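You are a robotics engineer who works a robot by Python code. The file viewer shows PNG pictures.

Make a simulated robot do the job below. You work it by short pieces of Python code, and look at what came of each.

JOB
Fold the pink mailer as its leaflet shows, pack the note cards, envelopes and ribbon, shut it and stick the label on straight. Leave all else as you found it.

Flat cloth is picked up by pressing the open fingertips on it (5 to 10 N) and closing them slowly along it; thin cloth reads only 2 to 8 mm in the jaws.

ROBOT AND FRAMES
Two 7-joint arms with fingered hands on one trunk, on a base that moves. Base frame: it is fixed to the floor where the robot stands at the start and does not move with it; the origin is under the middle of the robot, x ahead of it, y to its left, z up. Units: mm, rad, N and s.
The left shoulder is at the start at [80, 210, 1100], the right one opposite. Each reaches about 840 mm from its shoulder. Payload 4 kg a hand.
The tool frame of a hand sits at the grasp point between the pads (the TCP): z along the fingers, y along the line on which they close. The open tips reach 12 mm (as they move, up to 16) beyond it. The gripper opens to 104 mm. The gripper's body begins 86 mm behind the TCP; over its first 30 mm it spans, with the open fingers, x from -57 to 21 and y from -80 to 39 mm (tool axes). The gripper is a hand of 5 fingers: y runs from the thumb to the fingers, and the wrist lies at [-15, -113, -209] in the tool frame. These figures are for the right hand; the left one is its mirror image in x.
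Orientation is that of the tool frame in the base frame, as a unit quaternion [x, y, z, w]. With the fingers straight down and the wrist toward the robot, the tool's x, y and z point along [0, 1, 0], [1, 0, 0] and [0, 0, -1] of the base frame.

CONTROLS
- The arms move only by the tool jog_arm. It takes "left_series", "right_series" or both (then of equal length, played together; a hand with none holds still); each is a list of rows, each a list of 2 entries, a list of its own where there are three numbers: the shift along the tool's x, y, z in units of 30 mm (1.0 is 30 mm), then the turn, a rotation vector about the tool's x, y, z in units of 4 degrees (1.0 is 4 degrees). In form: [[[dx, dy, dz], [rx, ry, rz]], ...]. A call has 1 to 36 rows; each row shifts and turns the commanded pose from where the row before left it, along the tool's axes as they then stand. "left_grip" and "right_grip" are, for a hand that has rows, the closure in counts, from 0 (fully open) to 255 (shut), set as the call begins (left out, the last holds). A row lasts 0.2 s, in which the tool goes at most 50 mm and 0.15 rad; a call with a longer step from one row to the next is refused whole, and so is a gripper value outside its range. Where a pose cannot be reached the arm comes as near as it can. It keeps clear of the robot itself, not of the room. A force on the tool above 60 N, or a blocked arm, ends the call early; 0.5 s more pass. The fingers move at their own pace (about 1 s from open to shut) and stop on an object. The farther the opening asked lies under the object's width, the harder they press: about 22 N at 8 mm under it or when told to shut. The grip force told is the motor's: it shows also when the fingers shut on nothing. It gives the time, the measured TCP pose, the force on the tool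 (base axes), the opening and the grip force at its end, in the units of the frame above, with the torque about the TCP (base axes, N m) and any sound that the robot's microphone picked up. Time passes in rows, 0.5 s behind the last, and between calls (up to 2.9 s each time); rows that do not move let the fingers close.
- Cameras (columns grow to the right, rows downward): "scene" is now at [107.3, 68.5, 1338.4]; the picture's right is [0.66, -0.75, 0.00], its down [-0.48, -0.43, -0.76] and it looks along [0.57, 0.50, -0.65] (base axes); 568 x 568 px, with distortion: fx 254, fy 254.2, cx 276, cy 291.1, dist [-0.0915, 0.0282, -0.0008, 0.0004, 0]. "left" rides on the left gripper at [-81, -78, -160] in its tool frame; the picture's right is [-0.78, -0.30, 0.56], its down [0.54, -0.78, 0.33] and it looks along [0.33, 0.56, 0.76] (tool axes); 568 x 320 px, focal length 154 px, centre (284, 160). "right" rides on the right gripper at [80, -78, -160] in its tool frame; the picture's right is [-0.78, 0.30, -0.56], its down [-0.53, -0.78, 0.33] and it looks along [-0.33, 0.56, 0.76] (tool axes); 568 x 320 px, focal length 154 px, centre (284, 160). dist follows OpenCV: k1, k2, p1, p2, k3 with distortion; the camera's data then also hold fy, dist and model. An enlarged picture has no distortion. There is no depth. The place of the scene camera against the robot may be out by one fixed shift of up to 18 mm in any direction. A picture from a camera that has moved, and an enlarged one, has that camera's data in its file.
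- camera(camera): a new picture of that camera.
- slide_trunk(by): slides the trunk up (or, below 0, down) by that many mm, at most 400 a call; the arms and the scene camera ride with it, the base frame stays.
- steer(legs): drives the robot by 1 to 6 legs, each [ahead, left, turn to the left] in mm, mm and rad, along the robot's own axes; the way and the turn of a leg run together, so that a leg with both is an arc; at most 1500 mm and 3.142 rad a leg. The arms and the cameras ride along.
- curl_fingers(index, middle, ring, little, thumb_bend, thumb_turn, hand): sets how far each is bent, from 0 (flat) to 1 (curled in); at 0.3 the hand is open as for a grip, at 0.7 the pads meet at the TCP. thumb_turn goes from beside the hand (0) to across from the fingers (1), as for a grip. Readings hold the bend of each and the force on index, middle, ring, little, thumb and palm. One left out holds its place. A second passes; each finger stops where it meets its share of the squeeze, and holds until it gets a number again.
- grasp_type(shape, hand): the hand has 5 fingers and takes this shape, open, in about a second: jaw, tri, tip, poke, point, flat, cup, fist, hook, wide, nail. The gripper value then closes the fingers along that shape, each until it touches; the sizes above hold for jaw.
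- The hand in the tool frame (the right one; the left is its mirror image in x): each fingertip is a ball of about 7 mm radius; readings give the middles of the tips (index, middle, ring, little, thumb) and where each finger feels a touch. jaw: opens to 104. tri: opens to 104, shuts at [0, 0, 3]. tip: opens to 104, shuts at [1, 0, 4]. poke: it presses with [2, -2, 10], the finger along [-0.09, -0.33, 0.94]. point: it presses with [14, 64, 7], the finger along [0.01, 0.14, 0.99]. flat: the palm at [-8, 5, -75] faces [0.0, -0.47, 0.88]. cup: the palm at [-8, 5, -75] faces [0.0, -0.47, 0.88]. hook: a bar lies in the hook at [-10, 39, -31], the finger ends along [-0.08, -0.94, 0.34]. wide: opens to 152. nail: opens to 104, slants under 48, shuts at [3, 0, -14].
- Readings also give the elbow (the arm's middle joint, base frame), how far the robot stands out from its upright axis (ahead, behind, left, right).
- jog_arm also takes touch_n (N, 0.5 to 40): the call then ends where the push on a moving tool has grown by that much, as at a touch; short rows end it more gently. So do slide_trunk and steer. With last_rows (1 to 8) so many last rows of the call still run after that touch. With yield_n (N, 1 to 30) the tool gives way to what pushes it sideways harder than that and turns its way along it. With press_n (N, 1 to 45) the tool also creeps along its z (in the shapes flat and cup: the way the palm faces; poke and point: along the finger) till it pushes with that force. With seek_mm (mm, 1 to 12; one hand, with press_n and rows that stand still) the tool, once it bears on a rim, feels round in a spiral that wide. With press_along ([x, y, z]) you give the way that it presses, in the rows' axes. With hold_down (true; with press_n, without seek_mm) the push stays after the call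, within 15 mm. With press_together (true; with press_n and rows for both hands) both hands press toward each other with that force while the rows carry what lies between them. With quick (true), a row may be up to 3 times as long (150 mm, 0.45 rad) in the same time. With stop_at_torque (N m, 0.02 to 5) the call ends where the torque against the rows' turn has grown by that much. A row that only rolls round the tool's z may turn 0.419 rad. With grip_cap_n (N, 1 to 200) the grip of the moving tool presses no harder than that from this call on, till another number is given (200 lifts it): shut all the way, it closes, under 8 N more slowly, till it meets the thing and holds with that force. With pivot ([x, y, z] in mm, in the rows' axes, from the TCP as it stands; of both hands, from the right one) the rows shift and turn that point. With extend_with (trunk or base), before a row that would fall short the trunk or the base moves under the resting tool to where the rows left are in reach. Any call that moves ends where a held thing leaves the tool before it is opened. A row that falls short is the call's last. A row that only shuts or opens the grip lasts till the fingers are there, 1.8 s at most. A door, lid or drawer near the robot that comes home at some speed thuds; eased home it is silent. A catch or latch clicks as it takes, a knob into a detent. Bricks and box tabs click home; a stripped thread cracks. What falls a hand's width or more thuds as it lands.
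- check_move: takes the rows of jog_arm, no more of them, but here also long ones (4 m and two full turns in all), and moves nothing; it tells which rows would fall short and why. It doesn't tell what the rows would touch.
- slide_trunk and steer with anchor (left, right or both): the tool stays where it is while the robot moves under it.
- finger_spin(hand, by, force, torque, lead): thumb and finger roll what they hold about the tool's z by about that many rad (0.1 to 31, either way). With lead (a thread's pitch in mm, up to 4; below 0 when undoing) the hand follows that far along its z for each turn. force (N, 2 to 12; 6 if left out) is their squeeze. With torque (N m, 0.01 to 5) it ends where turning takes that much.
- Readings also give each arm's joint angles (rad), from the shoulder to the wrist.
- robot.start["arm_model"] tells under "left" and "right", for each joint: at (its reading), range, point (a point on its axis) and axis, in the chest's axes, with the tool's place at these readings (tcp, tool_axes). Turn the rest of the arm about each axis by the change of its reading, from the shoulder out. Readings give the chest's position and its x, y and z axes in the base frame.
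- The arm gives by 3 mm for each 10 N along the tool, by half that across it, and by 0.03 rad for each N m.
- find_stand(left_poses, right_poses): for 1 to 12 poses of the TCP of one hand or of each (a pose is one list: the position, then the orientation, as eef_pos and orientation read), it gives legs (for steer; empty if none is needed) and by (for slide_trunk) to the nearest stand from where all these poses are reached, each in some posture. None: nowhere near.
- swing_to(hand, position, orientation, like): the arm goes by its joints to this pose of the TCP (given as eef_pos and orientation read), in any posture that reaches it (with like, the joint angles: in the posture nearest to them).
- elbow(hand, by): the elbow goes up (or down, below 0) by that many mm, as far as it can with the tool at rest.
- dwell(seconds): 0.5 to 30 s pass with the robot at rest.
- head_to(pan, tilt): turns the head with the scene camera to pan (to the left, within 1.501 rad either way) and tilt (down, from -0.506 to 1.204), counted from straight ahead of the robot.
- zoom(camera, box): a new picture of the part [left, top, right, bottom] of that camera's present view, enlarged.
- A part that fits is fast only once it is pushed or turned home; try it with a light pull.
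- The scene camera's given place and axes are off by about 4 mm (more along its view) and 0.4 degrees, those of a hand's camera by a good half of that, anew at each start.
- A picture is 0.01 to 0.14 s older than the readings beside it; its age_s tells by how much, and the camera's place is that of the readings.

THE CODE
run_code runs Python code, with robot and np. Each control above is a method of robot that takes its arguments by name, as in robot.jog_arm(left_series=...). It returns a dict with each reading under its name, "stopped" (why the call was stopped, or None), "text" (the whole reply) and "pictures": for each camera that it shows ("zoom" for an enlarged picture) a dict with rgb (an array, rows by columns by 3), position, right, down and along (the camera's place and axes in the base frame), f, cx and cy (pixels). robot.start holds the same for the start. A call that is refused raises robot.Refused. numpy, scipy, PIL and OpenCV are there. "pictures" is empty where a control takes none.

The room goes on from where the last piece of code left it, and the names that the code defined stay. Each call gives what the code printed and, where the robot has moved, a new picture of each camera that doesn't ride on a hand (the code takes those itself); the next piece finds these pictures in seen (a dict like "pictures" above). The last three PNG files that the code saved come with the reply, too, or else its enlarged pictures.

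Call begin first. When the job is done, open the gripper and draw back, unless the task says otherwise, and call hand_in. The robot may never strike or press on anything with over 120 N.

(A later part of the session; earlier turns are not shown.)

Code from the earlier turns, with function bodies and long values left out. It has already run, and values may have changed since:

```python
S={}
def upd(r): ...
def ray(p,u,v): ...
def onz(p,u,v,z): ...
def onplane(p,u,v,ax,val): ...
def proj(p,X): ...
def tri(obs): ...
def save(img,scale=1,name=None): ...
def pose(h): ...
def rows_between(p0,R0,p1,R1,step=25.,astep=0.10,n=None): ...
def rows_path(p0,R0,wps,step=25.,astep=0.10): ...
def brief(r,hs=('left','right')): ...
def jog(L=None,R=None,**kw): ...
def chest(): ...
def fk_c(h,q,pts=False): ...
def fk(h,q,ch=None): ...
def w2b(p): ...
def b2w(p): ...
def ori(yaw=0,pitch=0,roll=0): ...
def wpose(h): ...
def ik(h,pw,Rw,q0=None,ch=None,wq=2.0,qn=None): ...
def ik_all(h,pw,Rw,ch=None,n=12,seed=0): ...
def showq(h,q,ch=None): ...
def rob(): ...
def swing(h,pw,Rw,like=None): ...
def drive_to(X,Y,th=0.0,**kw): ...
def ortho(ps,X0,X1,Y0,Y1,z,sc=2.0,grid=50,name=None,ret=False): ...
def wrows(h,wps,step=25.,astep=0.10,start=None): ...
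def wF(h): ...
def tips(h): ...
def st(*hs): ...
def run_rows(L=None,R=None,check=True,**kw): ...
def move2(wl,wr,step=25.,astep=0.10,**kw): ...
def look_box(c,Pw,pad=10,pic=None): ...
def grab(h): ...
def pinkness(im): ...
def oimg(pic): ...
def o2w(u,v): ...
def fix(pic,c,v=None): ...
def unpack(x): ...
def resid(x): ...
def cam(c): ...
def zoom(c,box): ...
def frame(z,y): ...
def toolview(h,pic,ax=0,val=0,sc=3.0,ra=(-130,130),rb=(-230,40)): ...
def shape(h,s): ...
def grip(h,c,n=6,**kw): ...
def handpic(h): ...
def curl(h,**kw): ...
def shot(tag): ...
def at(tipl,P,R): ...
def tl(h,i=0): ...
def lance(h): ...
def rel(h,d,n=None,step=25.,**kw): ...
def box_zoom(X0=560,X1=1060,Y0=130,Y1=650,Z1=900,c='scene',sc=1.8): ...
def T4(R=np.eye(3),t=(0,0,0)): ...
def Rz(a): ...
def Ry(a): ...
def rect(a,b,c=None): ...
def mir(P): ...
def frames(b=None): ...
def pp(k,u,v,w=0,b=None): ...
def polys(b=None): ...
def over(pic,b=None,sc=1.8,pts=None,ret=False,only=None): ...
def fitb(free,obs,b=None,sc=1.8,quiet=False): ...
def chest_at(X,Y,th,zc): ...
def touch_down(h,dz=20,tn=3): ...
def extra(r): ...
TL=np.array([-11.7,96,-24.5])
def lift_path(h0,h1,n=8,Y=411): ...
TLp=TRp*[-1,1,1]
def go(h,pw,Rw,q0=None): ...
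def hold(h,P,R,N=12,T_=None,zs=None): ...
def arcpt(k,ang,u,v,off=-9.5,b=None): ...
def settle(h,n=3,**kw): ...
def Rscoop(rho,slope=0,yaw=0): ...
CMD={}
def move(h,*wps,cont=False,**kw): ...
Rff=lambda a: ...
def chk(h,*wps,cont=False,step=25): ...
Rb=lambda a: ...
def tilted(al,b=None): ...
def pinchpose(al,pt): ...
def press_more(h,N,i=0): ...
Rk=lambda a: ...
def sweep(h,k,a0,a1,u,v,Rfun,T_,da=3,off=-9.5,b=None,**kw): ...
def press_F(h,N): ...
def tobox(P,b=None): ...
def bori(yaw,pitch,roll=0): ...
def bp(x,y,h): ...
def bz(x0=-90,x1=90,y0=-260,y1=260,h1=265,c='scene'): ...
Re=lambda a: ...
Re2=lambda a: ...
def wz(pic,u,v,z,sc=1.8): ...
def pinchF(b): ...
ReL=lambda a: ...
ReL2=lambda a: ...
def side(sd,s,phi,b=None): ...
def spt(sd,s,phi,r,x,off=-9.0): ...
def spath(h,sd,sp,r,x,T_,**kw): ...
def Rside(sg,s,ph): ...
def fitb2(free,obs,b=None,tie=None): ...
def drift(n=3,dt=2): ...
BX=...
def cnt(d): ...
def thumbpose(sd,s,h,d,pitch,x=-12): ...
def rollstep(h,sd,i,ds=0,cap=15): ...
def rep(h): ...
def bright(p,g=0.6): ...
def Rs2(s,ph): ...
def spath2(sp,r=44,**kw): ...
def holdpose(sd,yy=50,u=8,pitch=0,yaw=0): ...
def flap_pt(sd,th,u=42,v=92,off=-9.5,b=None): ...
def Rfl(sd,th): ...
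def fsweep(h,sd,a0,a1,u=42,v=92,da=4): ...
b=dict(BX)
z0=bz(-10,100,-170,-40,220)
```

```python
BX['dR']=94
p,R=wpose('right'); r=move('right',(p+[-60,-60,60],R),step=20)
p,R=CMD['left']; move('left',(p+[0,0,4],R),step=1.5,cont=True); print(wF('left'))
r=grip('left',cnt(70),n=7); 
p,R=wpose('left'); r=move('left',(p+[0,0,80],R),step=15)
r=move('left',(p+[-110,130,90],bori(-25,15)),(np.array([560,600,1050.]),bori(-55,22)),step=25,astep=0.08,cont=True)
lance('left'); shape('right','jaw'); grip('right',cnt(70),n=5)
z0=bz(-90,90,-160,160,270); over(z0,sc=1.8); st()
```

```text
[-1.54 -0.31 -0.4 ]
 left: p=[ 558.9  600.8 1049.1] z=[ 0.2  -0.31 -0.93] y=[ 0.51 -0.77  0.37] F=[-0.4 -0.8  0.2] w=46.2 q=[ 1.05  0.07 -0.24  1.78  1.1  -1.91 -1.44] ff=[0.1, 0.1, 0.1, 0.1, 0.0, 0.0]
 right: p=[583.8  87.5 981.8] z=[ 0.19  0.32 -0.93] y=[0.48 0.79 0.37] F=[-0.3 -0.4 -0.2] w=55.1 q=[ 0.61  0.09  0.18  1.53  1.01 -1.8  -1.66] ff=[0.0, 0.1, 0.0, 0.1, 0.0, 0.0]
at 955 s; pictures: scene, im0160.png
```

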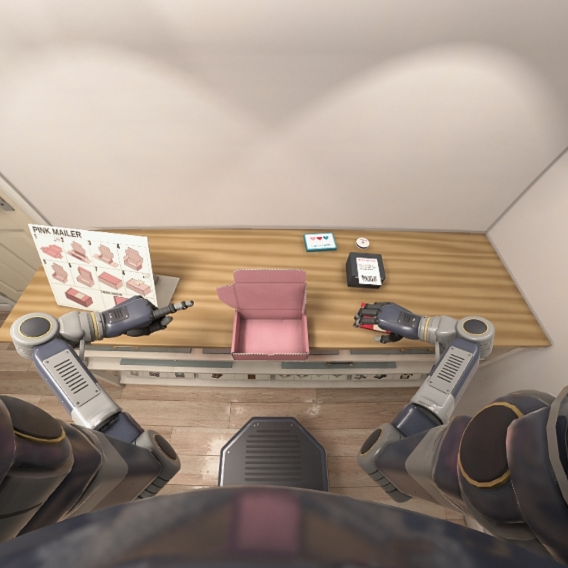

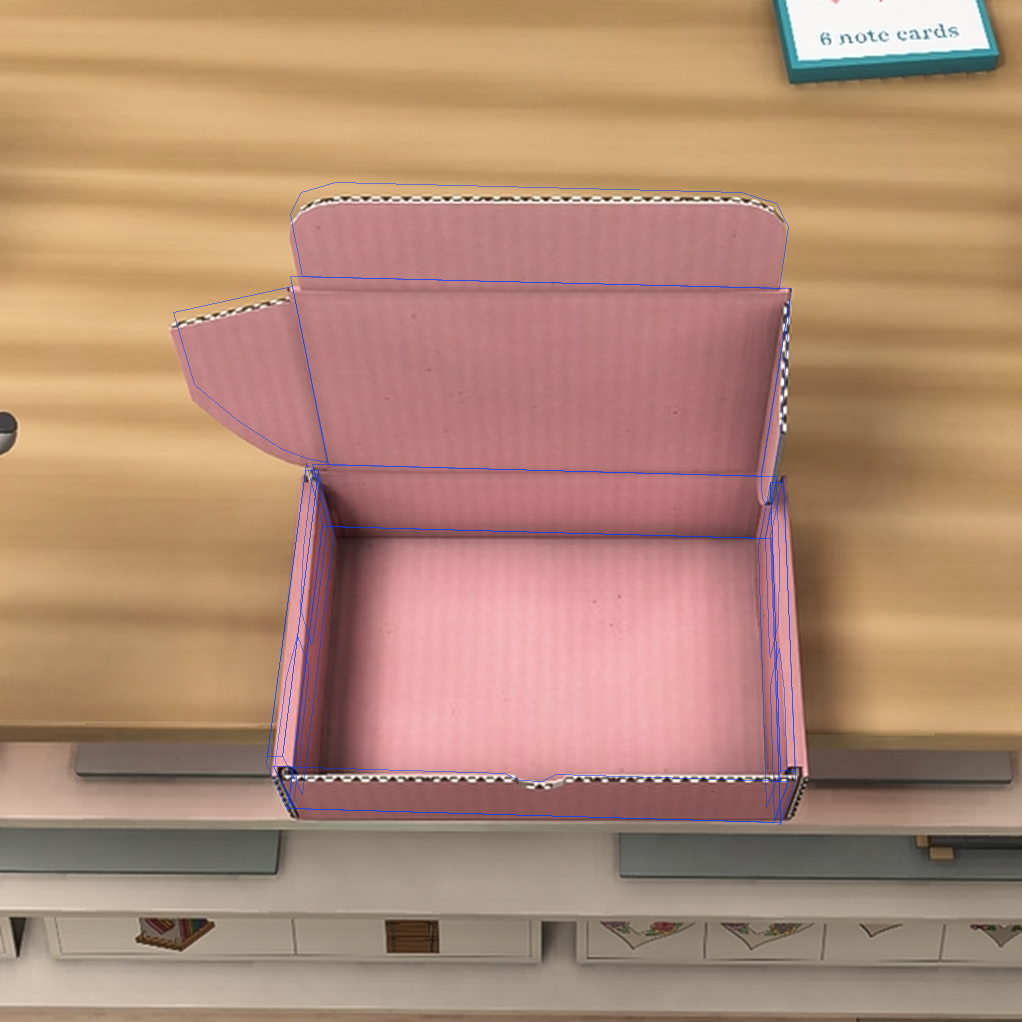

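```python
b=fitb2(['x','y','yaw','lid'],[(z0,1.8,'front',63,110.5,795,781),(z0,1.8,'front',63,-110.5,283,778),(z0,1.8,'front',0,-110.5,299,817),(z0,1.8,'front',0,110.5,786,818),(z0,1.8,'lid',140,-103,790,292),(z0,1.8,'lid',140,103,291,291),(z0,1.8,'dL',53,-114,171,330)])
BX.update(b)
P,R=holdpose('L',50,10,0,1.5)
p0,R0=wpose('right')
r=move('right',(p0+[-20,30,90],R0),(P+[-110,-90,90],bori(20,15)),(P+[0,0,85],R),step=25,astep=0.08)
r=move('right',(P+[0,0,40],R),(P,R),step=10,cont=True); rep('right')
r=grip('right',255,n=7,grip_cap_n=200); rep('right')
p,R=CMD['right']; move('right',(p+[10,0,0],R),step=3,cont=True)
for k in range(6):
    f=wF('right')[2]
    if f>7: break
    p,R=CMD['right']; move('right',(p+[0,0,-min(2.5,max(1,(8.5-f)/3))],R),step=1,cont=True); print(wF('right').round(1),S['right_finger forces'])
z0=bz(-90,110,-160,200,270); over(z0,sc=1.8)
```

```text
{'x': 625.5, 'y': 349.2, 'yaw': 0.0, 'lid': -2.4} res [2.6 0.9 3.3 3.4 1.7 2.9 1.6]
thumb [ 47.3  46.7 210. ] idx [117.9  55.  208.7] [0.0, 0.0, 0.1, 0.0, 0.0, 0.0] [-0.3  0.2  0.1] w 55.1
thumb [ 77.7  49.4 208.6] idx [ 89.9  55.2 207.2] [14.4, 3.3, 2.3, 0.9, 21.0, 0.0] [ 0.   0.4 -0.8] w 0.0
[-0.4 -0.7  3.5] [14.9, 4.2, 2.0, 0.4, 21.7, 0.0]
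[-0.4 -1.4  4.5] [15.2, 4.3, 2.2, 0.5, 22.4, 0.0]
[ 0.3 -0.2  7.4] [15.7, 4.6, 2.3, 0.7, 23.1, 0.1]
at 969 s; pictures: scene, im0161.png
```

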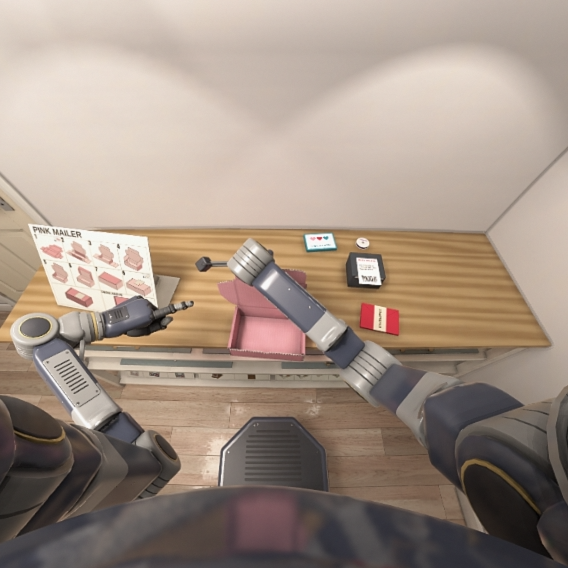

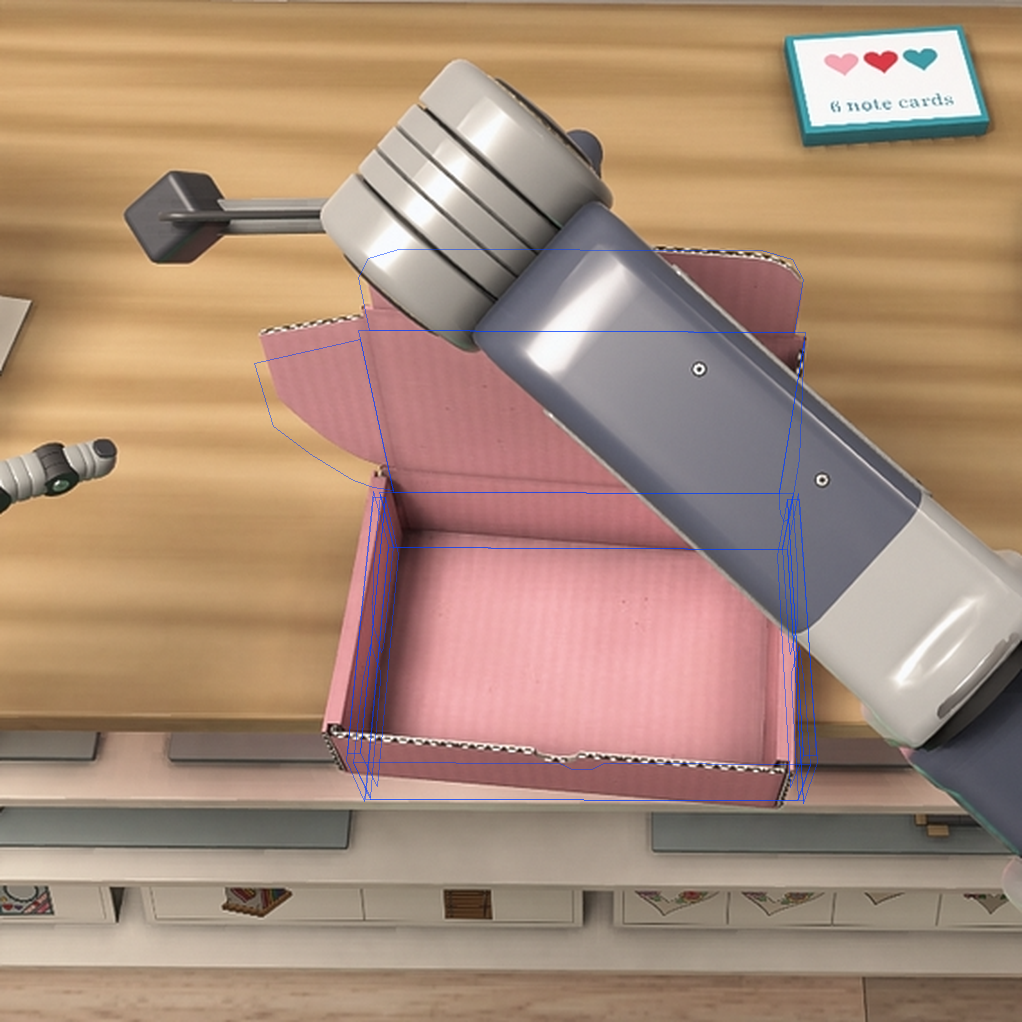

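```python
p,R=CMD['right']; move('right',(p+[0,0,-1],R),step=1,cont=True); print(wF('right').round(1))
b=fitb2(['x','y','yaw','lid'],[(z0,1.8,'front',63,110.5,784,773),(z0,1.8,'front',63,-110.5,334,735),(z0,1.8,'front',0,-110.5,347,771),(z0,1.8,'front',0,110.5,778,806),(z0,1.8,'lid',140,-103,804,339),(z0,1.8,'lid',140,103,364,309),(z0,1.8,'dL',53,-114,261,335)])
BX.update(b)
def Rfl(sd,th): return bori((1 if sd=='R' else -1)*np.interp(th,[0,90],[67,52]),22)
R0=Rfl('L',0); P0=flap_pt('L',0,42,92,-22)
print(at(TL,P0,R0)[0], at(TL,P0,R0)[0]+R0.apply([15,-113,-209]))
r=move('left',at(TL,P0+[-40,80,40],R0),at(TL,P0+[-5,45,0],R0),step=20,astep=0.08)
r=move('left',at(TL,P0,R0),step=10,cont=True); print(tobox(tips('left')[0]),tobox(P0),S['left_finger forces'])
r=move('left',at(TL,flap_pt('L',0,38,92),R0),step=5,cont=True)
fsweep('left','L',0,35,u=38); fsweep('left','L',35,70,u=39)
b=dict(BX); b['dL']=70
z0=bz(-90,110,-120,220,270); over(z0,b,sc=1.8)
```

```text
[ 0.5 -0.7  8.9]
{'x': 630.6, 'y': 355.3, 'yaw': -4.5, 'lid': -2.2} res [1.7 2.2 4.2 3.7 2.3 1.5 0.9]
[728.43 571.32 917.87] [ 684.69  749.72 1069.32]
[103.1  142.58 154.  ] [100.89 145.   154.05] [0.1, 0.0, 0.0, 0.1, 0.1, 0.1]
35 tip [ 64.2 136.6 156.7] want [ 64.9 139.6 156.1] ff [3.6, 0.0, 0.0, 0.0, 0.0, 0.0] [14.6, 3.2, 2.3, 0.2, 22.5, 0.0] FL [3.9 1.2 1.5] FR [-2.1 -0.9  9.2]
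70 tip [ 49.3 127.6 155.8] want [ 45.6 125.3 157.3] ff [3.3, 0.1, 0.0, 0.0, 0.1, 0.1] [15.2, 3.1, 2.3, 1.3, 23.2, 0.0] FL [ 2.1  3.  -2.2] FR [-1.  -0.   8.1]
at 980 s; pictures: scene, im0162.png
```

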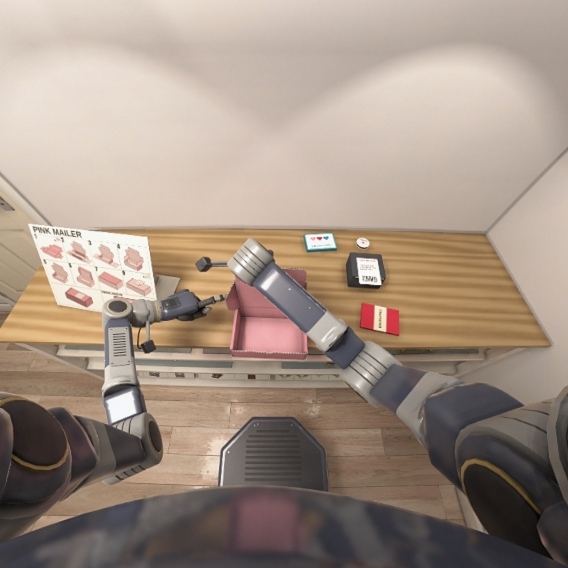

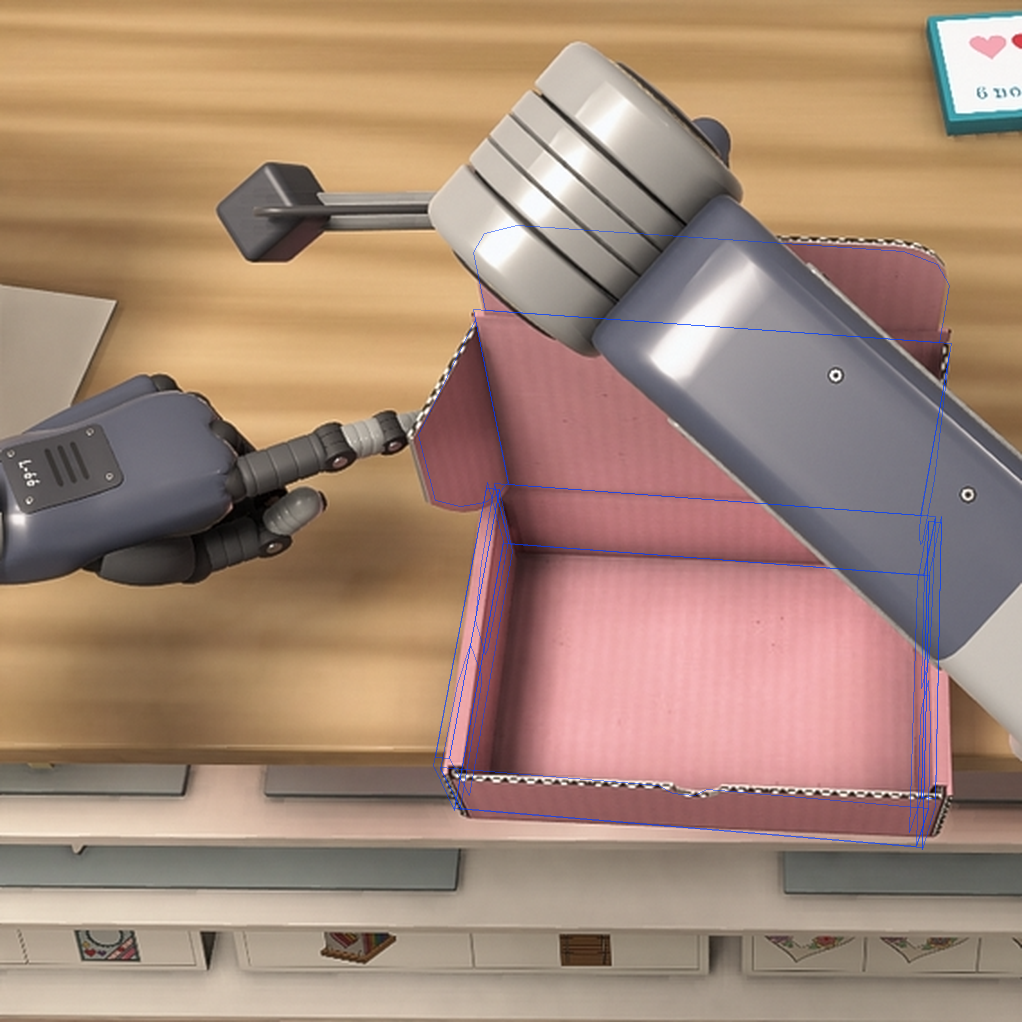

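```python
b=fitb2(['x','y','yaw','lid','dL'],[(z0,1.8,'front',63,110.5,938,798),(z0,1.8,'front',63,-110.5,454,776),(z0,1.8,'front',0,-110.5,470,817),(z0,1.8,'front',0,110.5,932,835),(z0,1.8,'lid',140,-103,949,335),(z0,1.8,'lid',140,103,474,314),(z0,1.8,'dL',53,-114,412,436),(z0,1.8,'dL',53,-62,429,502)],b=b)
BX.update(b)
fsweep('left','L',70,105,u=40); fsweep('left','L',105,135,u=40,da=3)
fsweep('left','L',135,62,u=40,da=6)
b=dict(BX); b['dL']=90
z0=bz(-10,100,170,40,220); over(z0,b,sc=1.8)
```

```text
{'x': 631.4, 'y': 352.2, 'yaw': -2.4, 'lid': -2.4, 'dL': 64.3} res [3.7 2.1 1.7 3.8 2.3 1.2 1.3 0.3]
105 tip [ 32.8  95.7 165.7] want [ 38.3 101.8 157.9] ff [1.6, 0.1, 0.1, 0.0, 0.0, 0.0] [15.6, 3.4, 2.2, 1.4, 22.7, 0.1] FL [0.3 0.8 0.5] FR [ 0.9 -0.8  7.2]
135 tip [ 40.   77.3 156.9] want [ 44.3  81.4 157.5] ff [2.6, 0.0, 0.0, 0.1, 0.0, 0.0] [15.5, 3.7, 2.3, 1.7, 22.0, 0.0] FL [-1.7  2.2 -0.8] FR [ 2.5 -0.1  7. ]
62 tip [ 50.3 128.7 158.4] want [ 48.5 130.2 157.2] ff [0.1, 0.0, 0.0, 0.1, 0.0, 0.0] [15.6, 3.2, 2.2, 1.5, 22.4, 0.0] FL [-0.4  0.9 -0.1] FR [ 0.8 -0.5  6.1]
at 988 s; pictures: scene, im0163.png
```

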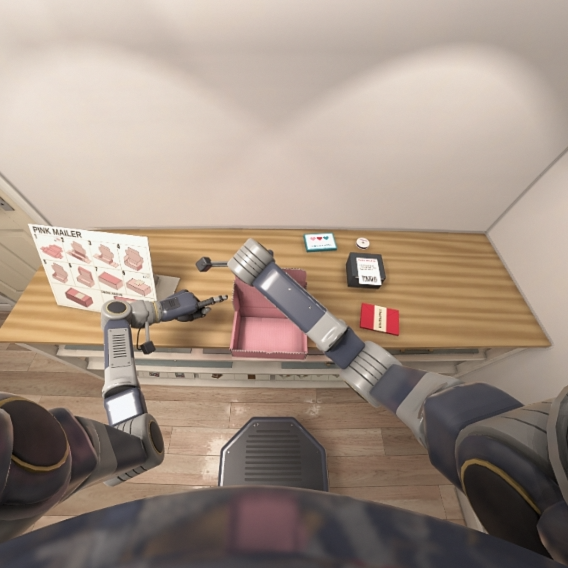

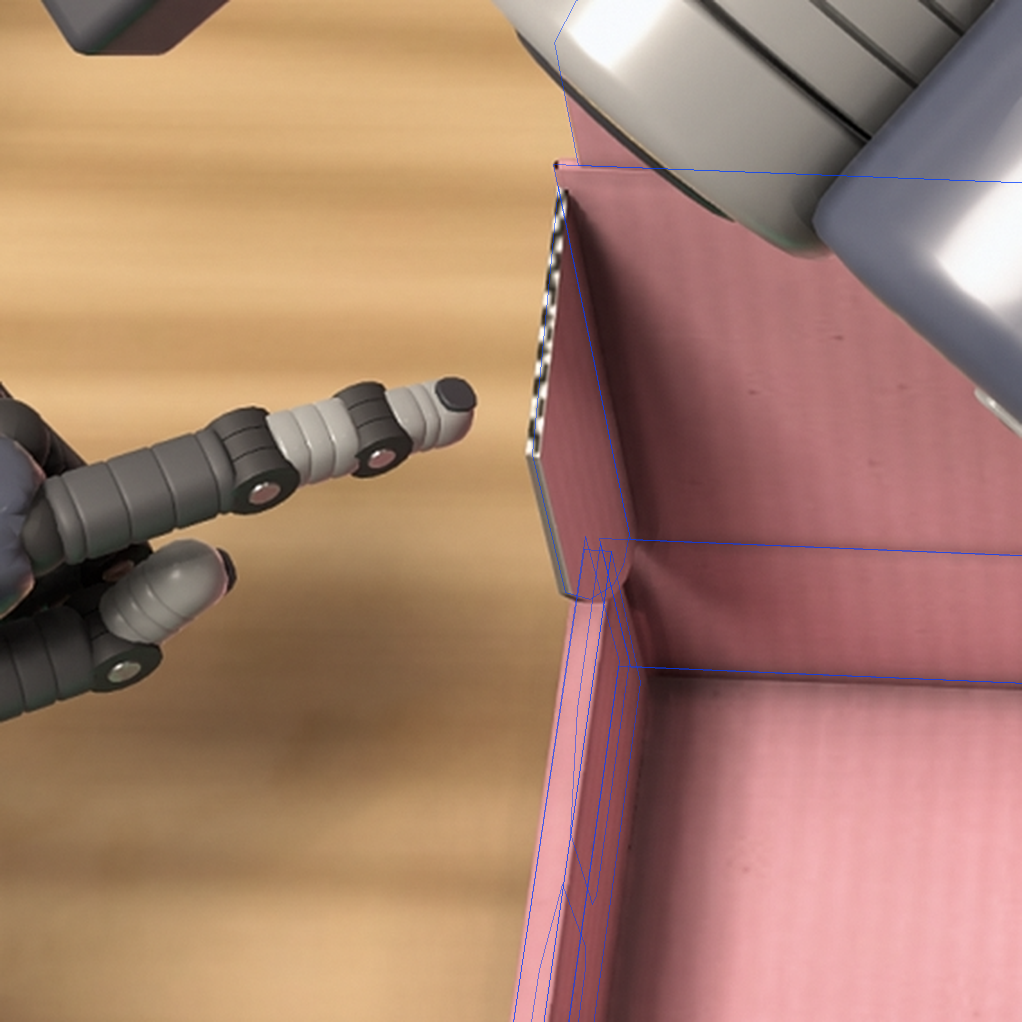

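```python
BX['dL']=90
p,R=wpose('left'); r=move('left',(p+[-70,50,50],R),step=20)
p,R=CMD['right']; move('right',(p+[0,0,4],R),step=1.5,cont=True); print(wF('right'))
r=grip('right',cnt(70),n=7)
p,R=wpose('right'); r=move('right',(p+[0,0,80],R),step=15)
r=move('right',(p+[-60,-180,80],bori(10,10)),step=25,astep=0.08,cont=True)
shape('left','poke')
z0=bz(-90,90,-160,160,270); over(z0,sc=1.8); st()
def tuckpose(th,dl,u=42,yy=-15,lead=8,yaw=3):
    b=dict(BX); b['tuck']=th; b['lid']=dl
    return pp('tuck',u,yy,0,b), bori(yaw,th+dl-1+lead)
TP=[(0,-2.4,0),(0,-2.4,12),(10,-3,14),(20,-5,14),(30,-7,12),(45,-10,10),(60,-13,6),(75,-15,3),(90,-17,0),(104,-18,-3)]
q=np.array(S['right_joint angles'])
for th,dl,ld in TP:
    p,R=tuckpose(th,dl,lead=ld); q,e,er=ik('right',p,R,q,wq=1.0); print(th,tobox(p).round(),e.round(1),end=' '); showq('right',q.round(2))
```

```text
[ 0.13 -0.66  0.9 ]
 left: p=[585.6 603.2 970.7] z=[ 0.19 -0.32 -0.93] y=[ 0.48 -0.79  0.37] F=[-0.   0.2  0.9] w=0.0 q=[ 0.94  0.1  -0.2   1.48  1.04 -1.75 -1.67] ff=[0.0, 0.0, 0.0, 0.0, 0.1, 0.0]
 right: p=[ 656.2  218.1 1112.2] z=[ 0.17  0.02 -0.99] y=[0.98 0.13 0.17] F=[-0.3  0.3 -0.3] w=54.6 q=[ 0.29  0.12 -0.53  2.13 -0.04 -1.41  0.13] ff=[0.1, 0.0, 0.1, 0.0, 0.0, 0.0]
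0 [ 85. -15. 245.] 0.0 right [-0.09  0.56 -0.57  1.56 -0.06 -1.56  0.65] elbow [ 427.  135. 1137.] wrist [ 616.  316. 1286.]
0 [ 85. -15. 245.] 0.0 right [-0.06  0.41 -0.64  1.67 -0.27 -1.38  0.7 ] elbow [ 387.  127. 1118.] wrist [ 573.  317. 1259.]
10 [ 79. -15. 245.] 0.0 right [-0.01  0.24 -0.72  1.74 -0.52 -1.18  0.79] elbow [ 338.  120. 1105.] wrist [ 532.  315. 1226.]
20 [ 78. -15. 243.] 0.0 right [-0.    0.13 -0.74  1.73 -0.73 -1.01  0.89] elbow [ 306.  119. 1100.] wrist [ 510.  317. 1196.]
30 [ 78. -15. 241.] 0.0 right [ 0.01  0.06 -0.74  1.71 -0.92 -0.89  1.01] elbow [ 284.  119. 1099.] wrist [ 499.  316. 1174.]
45 [ 77. -15. 236.] 0.0 right [ 0.01 -0.03 -0.72  1.63 -1.32 -0.73  1.35] elbow [ 257.  119. 1100.] wrist [ 483.  315. 1132.]
60 [ 78. -15. 228.] 0.0 right [-0.02 -0.06 -0.7   1.51 -1.7  -0.71  1.71] elbow [ 248.  119. 1101.] wrist [ 473.  318. 1090.]
75 [ 77. -15. 220.] 0.0 right [-0.05 -0.05 -0.68  1.34 -2.09 -0.84  2.1 ] elbow [ 251.  118. 1101.] wrist [ 469.  317. 1041.]
90 [ 77. -15. 210.] 0.0 right [-0.07  0.03 -0.71  1.1  -2.27 -1.08  2.34] elbow [ 276.  119. 1100.] wrist [475. 315. 988.]
104 [ 78. -15. 200.] 0.0 right [-0.18  0.17 -0.75  0.8  -2.28 -1.39  2.49] elbow [ 319.  126. 1102.] wrist [485. 316. 939.]
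at 999 s; pictures: scene, im0164.png
```

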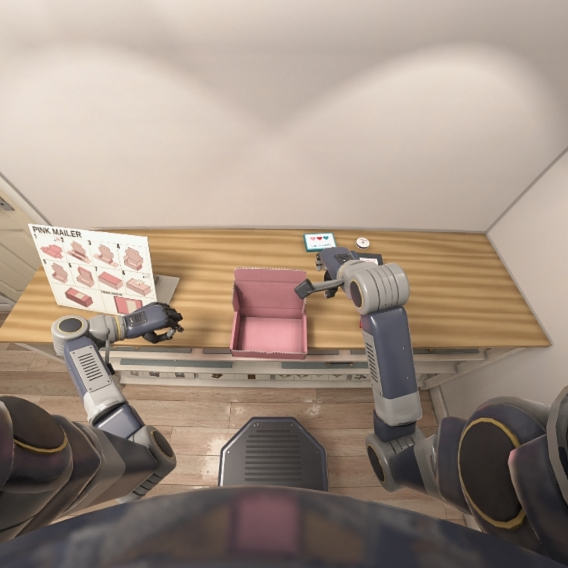

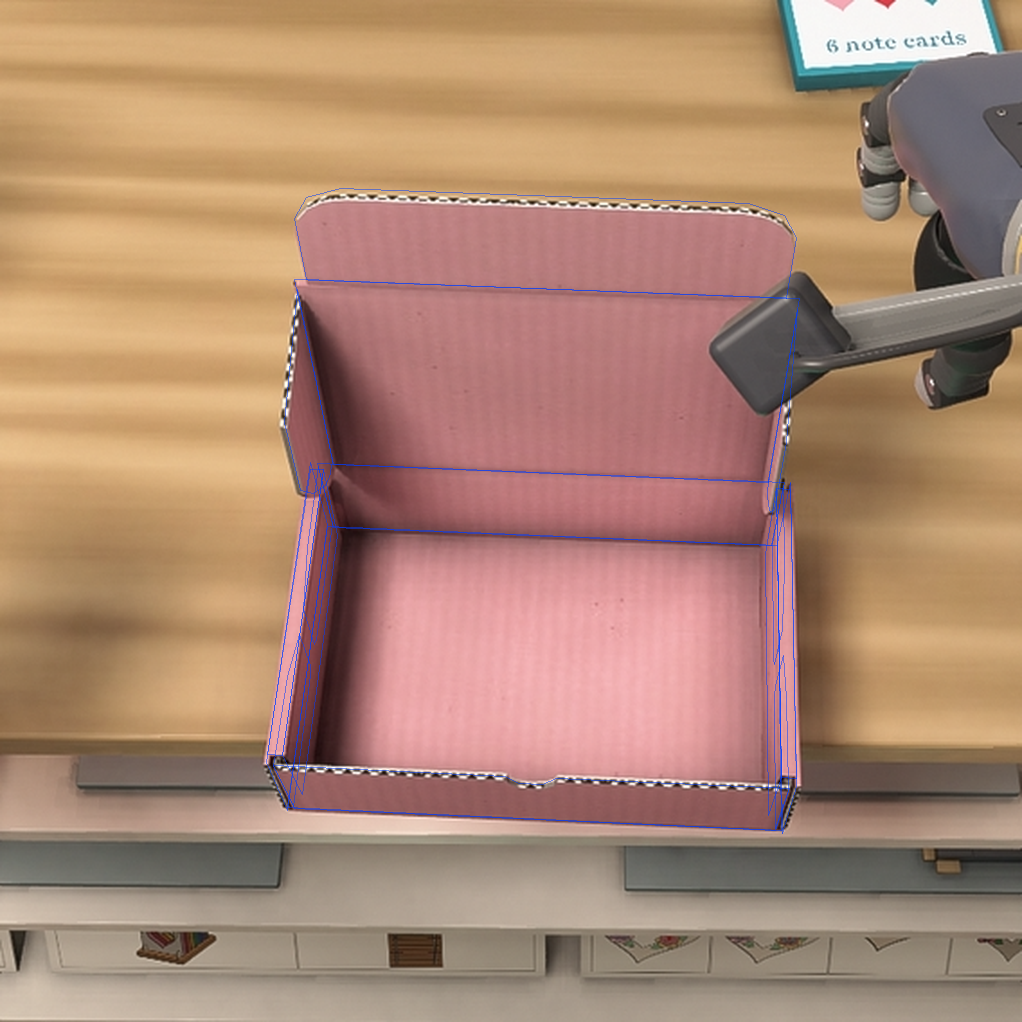

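```python
BX['tuck']=2.0
Rl=bori(-57,18)
r=move('left',at(TLp,bp(-40,110,150),Rl),at(TLp,bp(-14,32,115),Rl),step=20,astep=0.08)
r=move('left',at(TLp,bp(-14,32,30),Rl),step=15,cont=True); print(wF('left'),S['left_finger forces'])
hold('left',bp(-14,32,0),Rl,10)
z0=bz(-90,90,-160,160,270); over(z0,sc=1.8)
P,R=tuckpose(2,-2.4,lead=0)
r=move('right',(P+[0,0,55],R),step=20,astep=0.08)
r=move('right',(P,R),step=10,cont=True); rep('right')
r=grip('right',255,n=7,grip_cap_n=200); rep('right'); print([tobox(t).round(1) for t in tips('right')])
wps=[tuckpose(th,dl,lead=ld) for th,dl,ld in TP[1:]]
print(chk('right',*wps)); st()
zl=look_box('left',[bp(x,y,h) for x in(0,120) for y in(-110,110) for h in(60,270)],3); over(zl,sc=1.5)
```

```text
[-0.07  0.12  0.3 ] [0.0, 0.0, 0.1, 0.0, 0.0, 0.1]
  >> stopped in row 10 (left hand): the force on the tool changed by as much as was asked; the commanded pose now lies on the row's line, as far along as the tool got
hold left [618.1 386.  829.5] [10.2, 0.1, 0.0, 0.0, 0.0, 0.0] [-1.4 -0.3  9.9]
thumb [ 48.2 -16.2 242.5] idx [118.6  -6.3 239.2] [0.0, 0.1, 0.0, 0.0, 0.0, 0.1] [ 0.4  0.6 -0.5] w 54.6
thumb [ 75.4 -14.3 242.7] idx [ 87.1  -6.8 241.9] [8.5, 7.0, 5.3, 1.9, 22.5, 0.0] [ 0.1 -1.8 -0.3] w 0.0
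[array([ 87.1,  -6.8, 241.9]), array([ 87.7, -23.6, 241. ]), array([ 87.7, -41.7, 243.7]), array([ 88.8, -57.4, 256.3]), array([ 75.4, -14.3, 242.7])]
18 every row is in reach
True
 left: p=[619.4 389.5 831.6] z=[ 0.15 -0.27 -0.95] y=[ 0.48 -0.82  0.31] F=[-3.   0.9  9.2] w=0.0 q=[ 0.52  0.02 -0.56  1.13  1.12 -0.88 -1.64] ff=[8.9, 0.1, 0.0, 0.0, 0.0, 0.0]
 right: p=[ 714.3  334.7 1067.2] z=[-0.02  0.   -1.  ] y=[ 1.    0.02 -0.02] F=[ 0.1 -1.8 -0.3] w=0.0 q=[-0.09  0.52 -0.58  1.59 -0.09 -1.53  0.65] ff=[8.5, 7.0, 5.3, 1.9, 22.5, 0.0]
at 1017 s; pictures: scene, im0165.png, im0166.png
```

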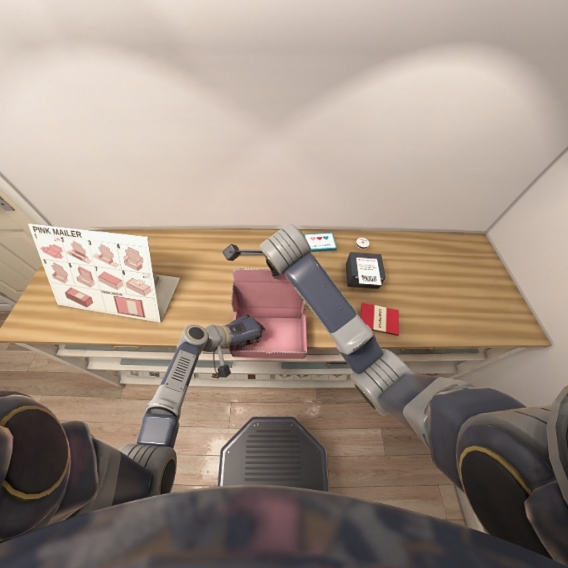

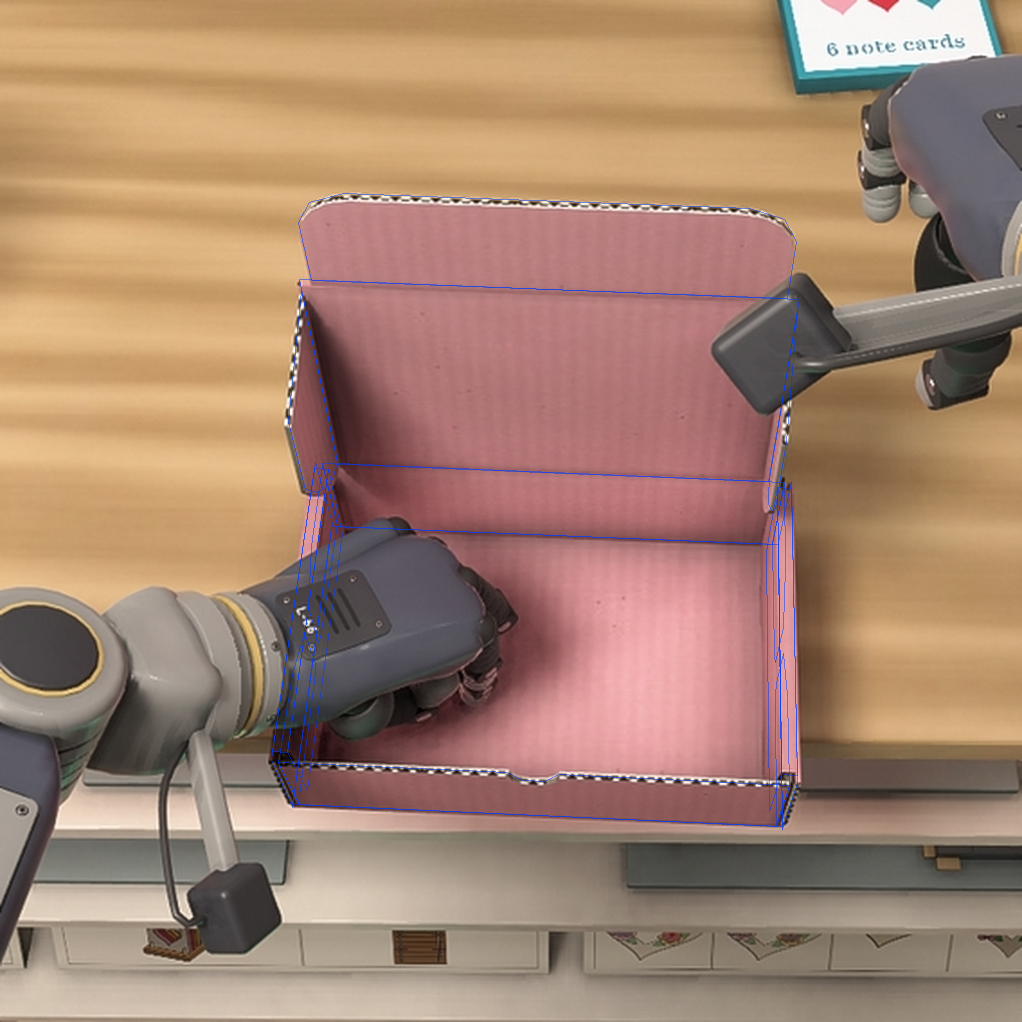

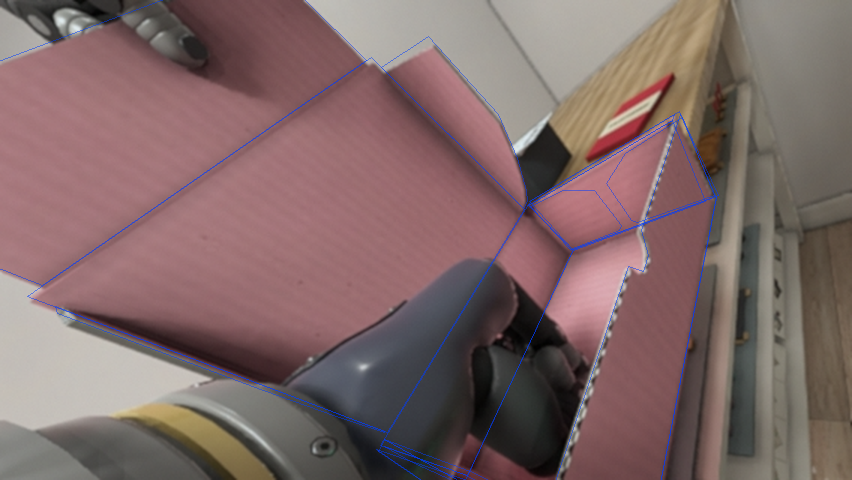

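```python
def tstep(th,dl,ld):
    r=move('right',tuckpose(th,dl,lead=ld),step=3,astep=0.05,cont=True)
    print(th,'FR',wF('right').round(1),S['right_finger forces'],'FL',wF('left').round(1),'thumb',tobox(tips('right')[4]).round(1),'q',np.round(S['right_joint angles'],2),'chest',S.get('chest position'))
    return r
for a in [(2,-2.4,12),(10,-3,14),(20,-5,14),(30,-7,12),(45,-10,10)]:
    r=tstep(*a)
    if r['stopped'] or wF('right')[2]>13: break
b=dict(BX); b['tuck']=a[0]; b['lid']=a[1]
z0=bz(-90,120,-160,160,270); over(z0,b,sc=1.8)
zl=cam('left'); over(zl,b,sc=1.8)
```

```text
2 FR [ 0.4 -2.3 -0.2] [6.9, 6.1, 4.9, 4.0, 22.5, 0.0] FL [-1.1  2.5  8.1] thumb [ 75.4 -14.6 241.8] q [-0.06  0.37 -0.64  1.69 -0.3  -1.35  0.7 ] chest [103.3, 383.6, 1401.5]
10 FR [-0.8 -1.7  1.1] [7.2, 6.2, 5.3, 4.8, 24.3, 0.0] FL [-1.8  3.1  7.9] thumb [ 73.3 -14.6 241.5] q [-0.04  0.24 -0.68  1.74 -0.5  -1.17  0.76] chest [103.1, 383.5, 1401.5]
20 FR [-1.7 -1.8  3.8] [7.4, 5.5, 5.7, 7.0, 26.1, 0.0] FL [-0.3  1.   6.9] thumb [ 74.  -14.5 240.1] q [-0.02  0.13 -0.7   1.74 -0.72 -0.99  0.87] chest [104.1, 383.0, 1400.5]
30 FR [-1.2 -3.5  5.3] [6.6, 5.7, 6.5, 8.3, 27.2, 0.1] FL [2.2 1.4 7.2] thumb [ 72.5 -14.6 236.9] q [-0.02  0.05 -0.7   1.72 -0.9  -0.87  0.98] chest [103.7, 382.6, 1400.6]
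45 FR [-1.1 -3.5  8.9] [6.4, 6.2, 6.5, 8.0, 24.7, 0.0] FL [0.3 0.8 6.9] thumb [ 72.  -16.8 232.4] q [-0.01 -0.04 -0.69  1.64 -1.32 -0.7   1.32] chest [102.0, 382.7, 1400.5]
at 1023 s; pictures: scene, im0167.png, im0168.png
```

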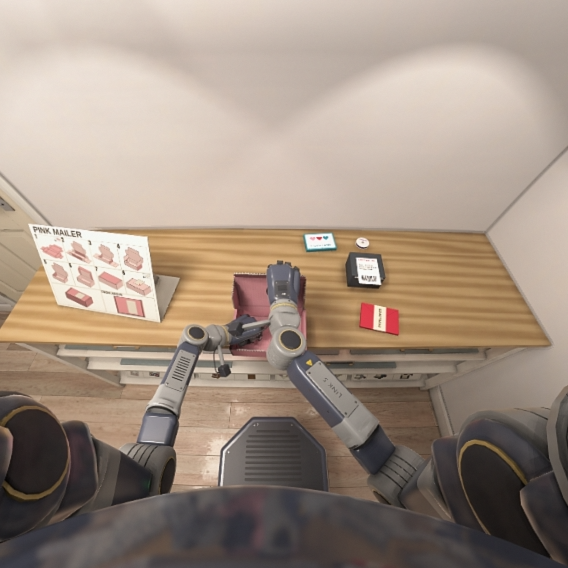

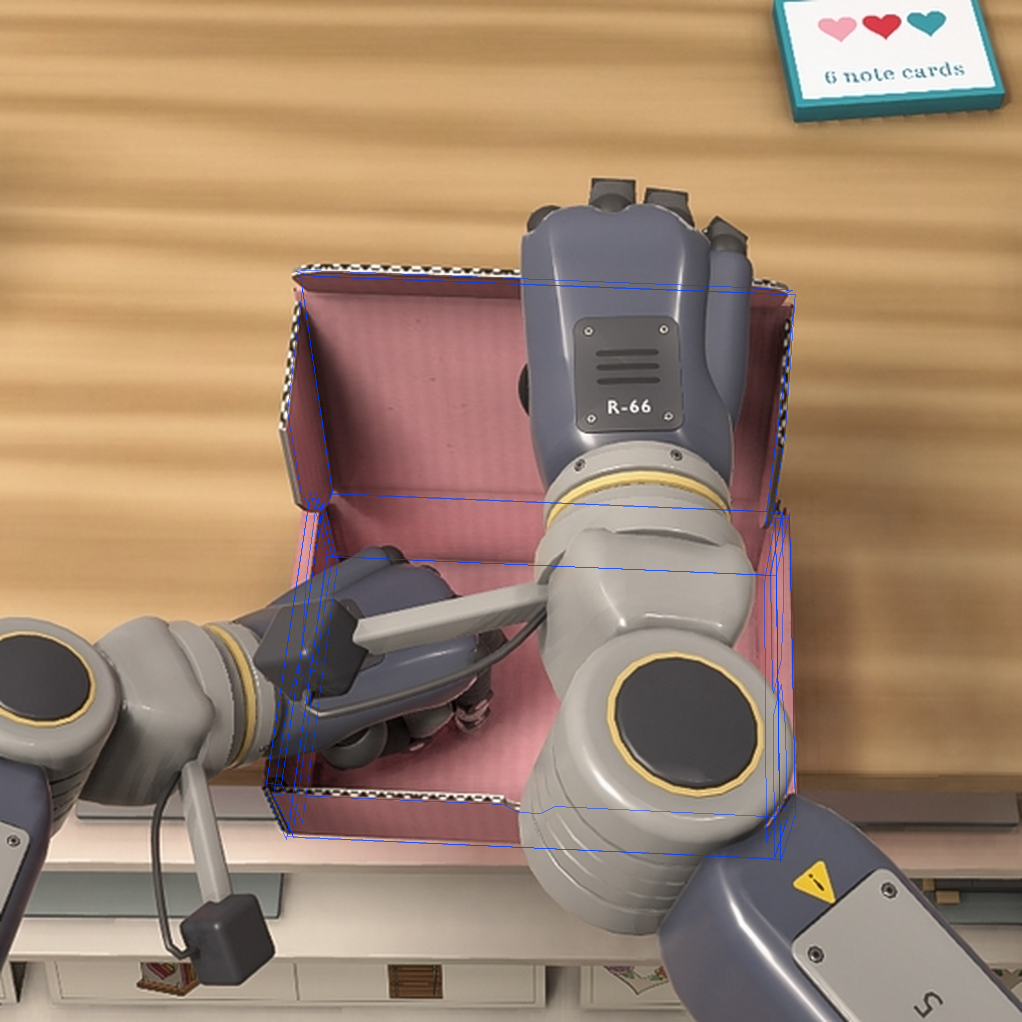

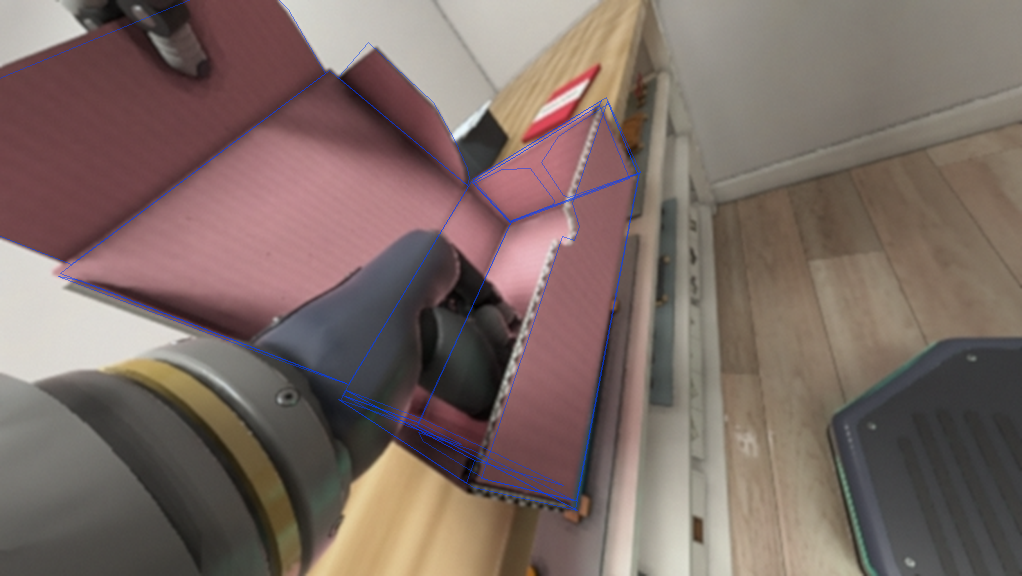

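```python
for a in [(60,-13,6),(75,-15,3),(90,-17,0),(104,-18,-3)]:
    r=tstep(*a)
    if r['stopped'] or wF('right')[2]>13: break
b=dict(BX); b['tuck']=a[0]; b['lid']=a[1]
z0=bz(-90,120,-160,160,270); over(z0,b,sc=1.8)
zl=cam('left'); over(zl,b,sc=1.8)
```

```text
60 FR [-1.  -1.7  5.8] [6.2, 6.7, 6.2, 5.9, 21.8, 0.0] FL [ 1.1 -0.7  7.5] thumb [ 75.  -14.5 224.2] q [-0.03 -0.07 -0.68  1.53 -1.71 -0.69  1.69] chest [102.4, 382.9, 1400.4]
75 FR [-1.7 -2.4  5.2] [6.2, 7.2, 6.2, 4.9, 20.7, 0.0] FL [ 1.9 -0.9  7.8] thumb [ 74.8 -14.5 212.7] q [-0.06 -0.05 -0.66  1.34 -2.1  -0.84  2.09] chest [102.4, 382.9, 1400.4]
90 FR [ 0.2 -1.8  4.3] [6.1, 7.5, 6.4, 4.1, 20.2, 0.0] FL [ 1.5 -1.3  7.3] thumb [ 77.7 -14.1 203.7] q [-0.1   0.03 -0.68  1.11 -2.28 -1.07  2.34] chest [103.9, 383.3, 1399.9]
104 FR [-1.4 -1.5  3.7] [5.9, 7.8, 6.8, 3.7, 19.9, 0.0] FL [0.2 0.5 8.2] thumb [ 79.2 -14.2 192.5] q [-0.18  0.17 -0.74  0.81 -2.3  -1.38  2.49] chest [103.6, 383.4, 1399.9]
at 1028 s; pictures: scene, im0169.png, im0170.png
```

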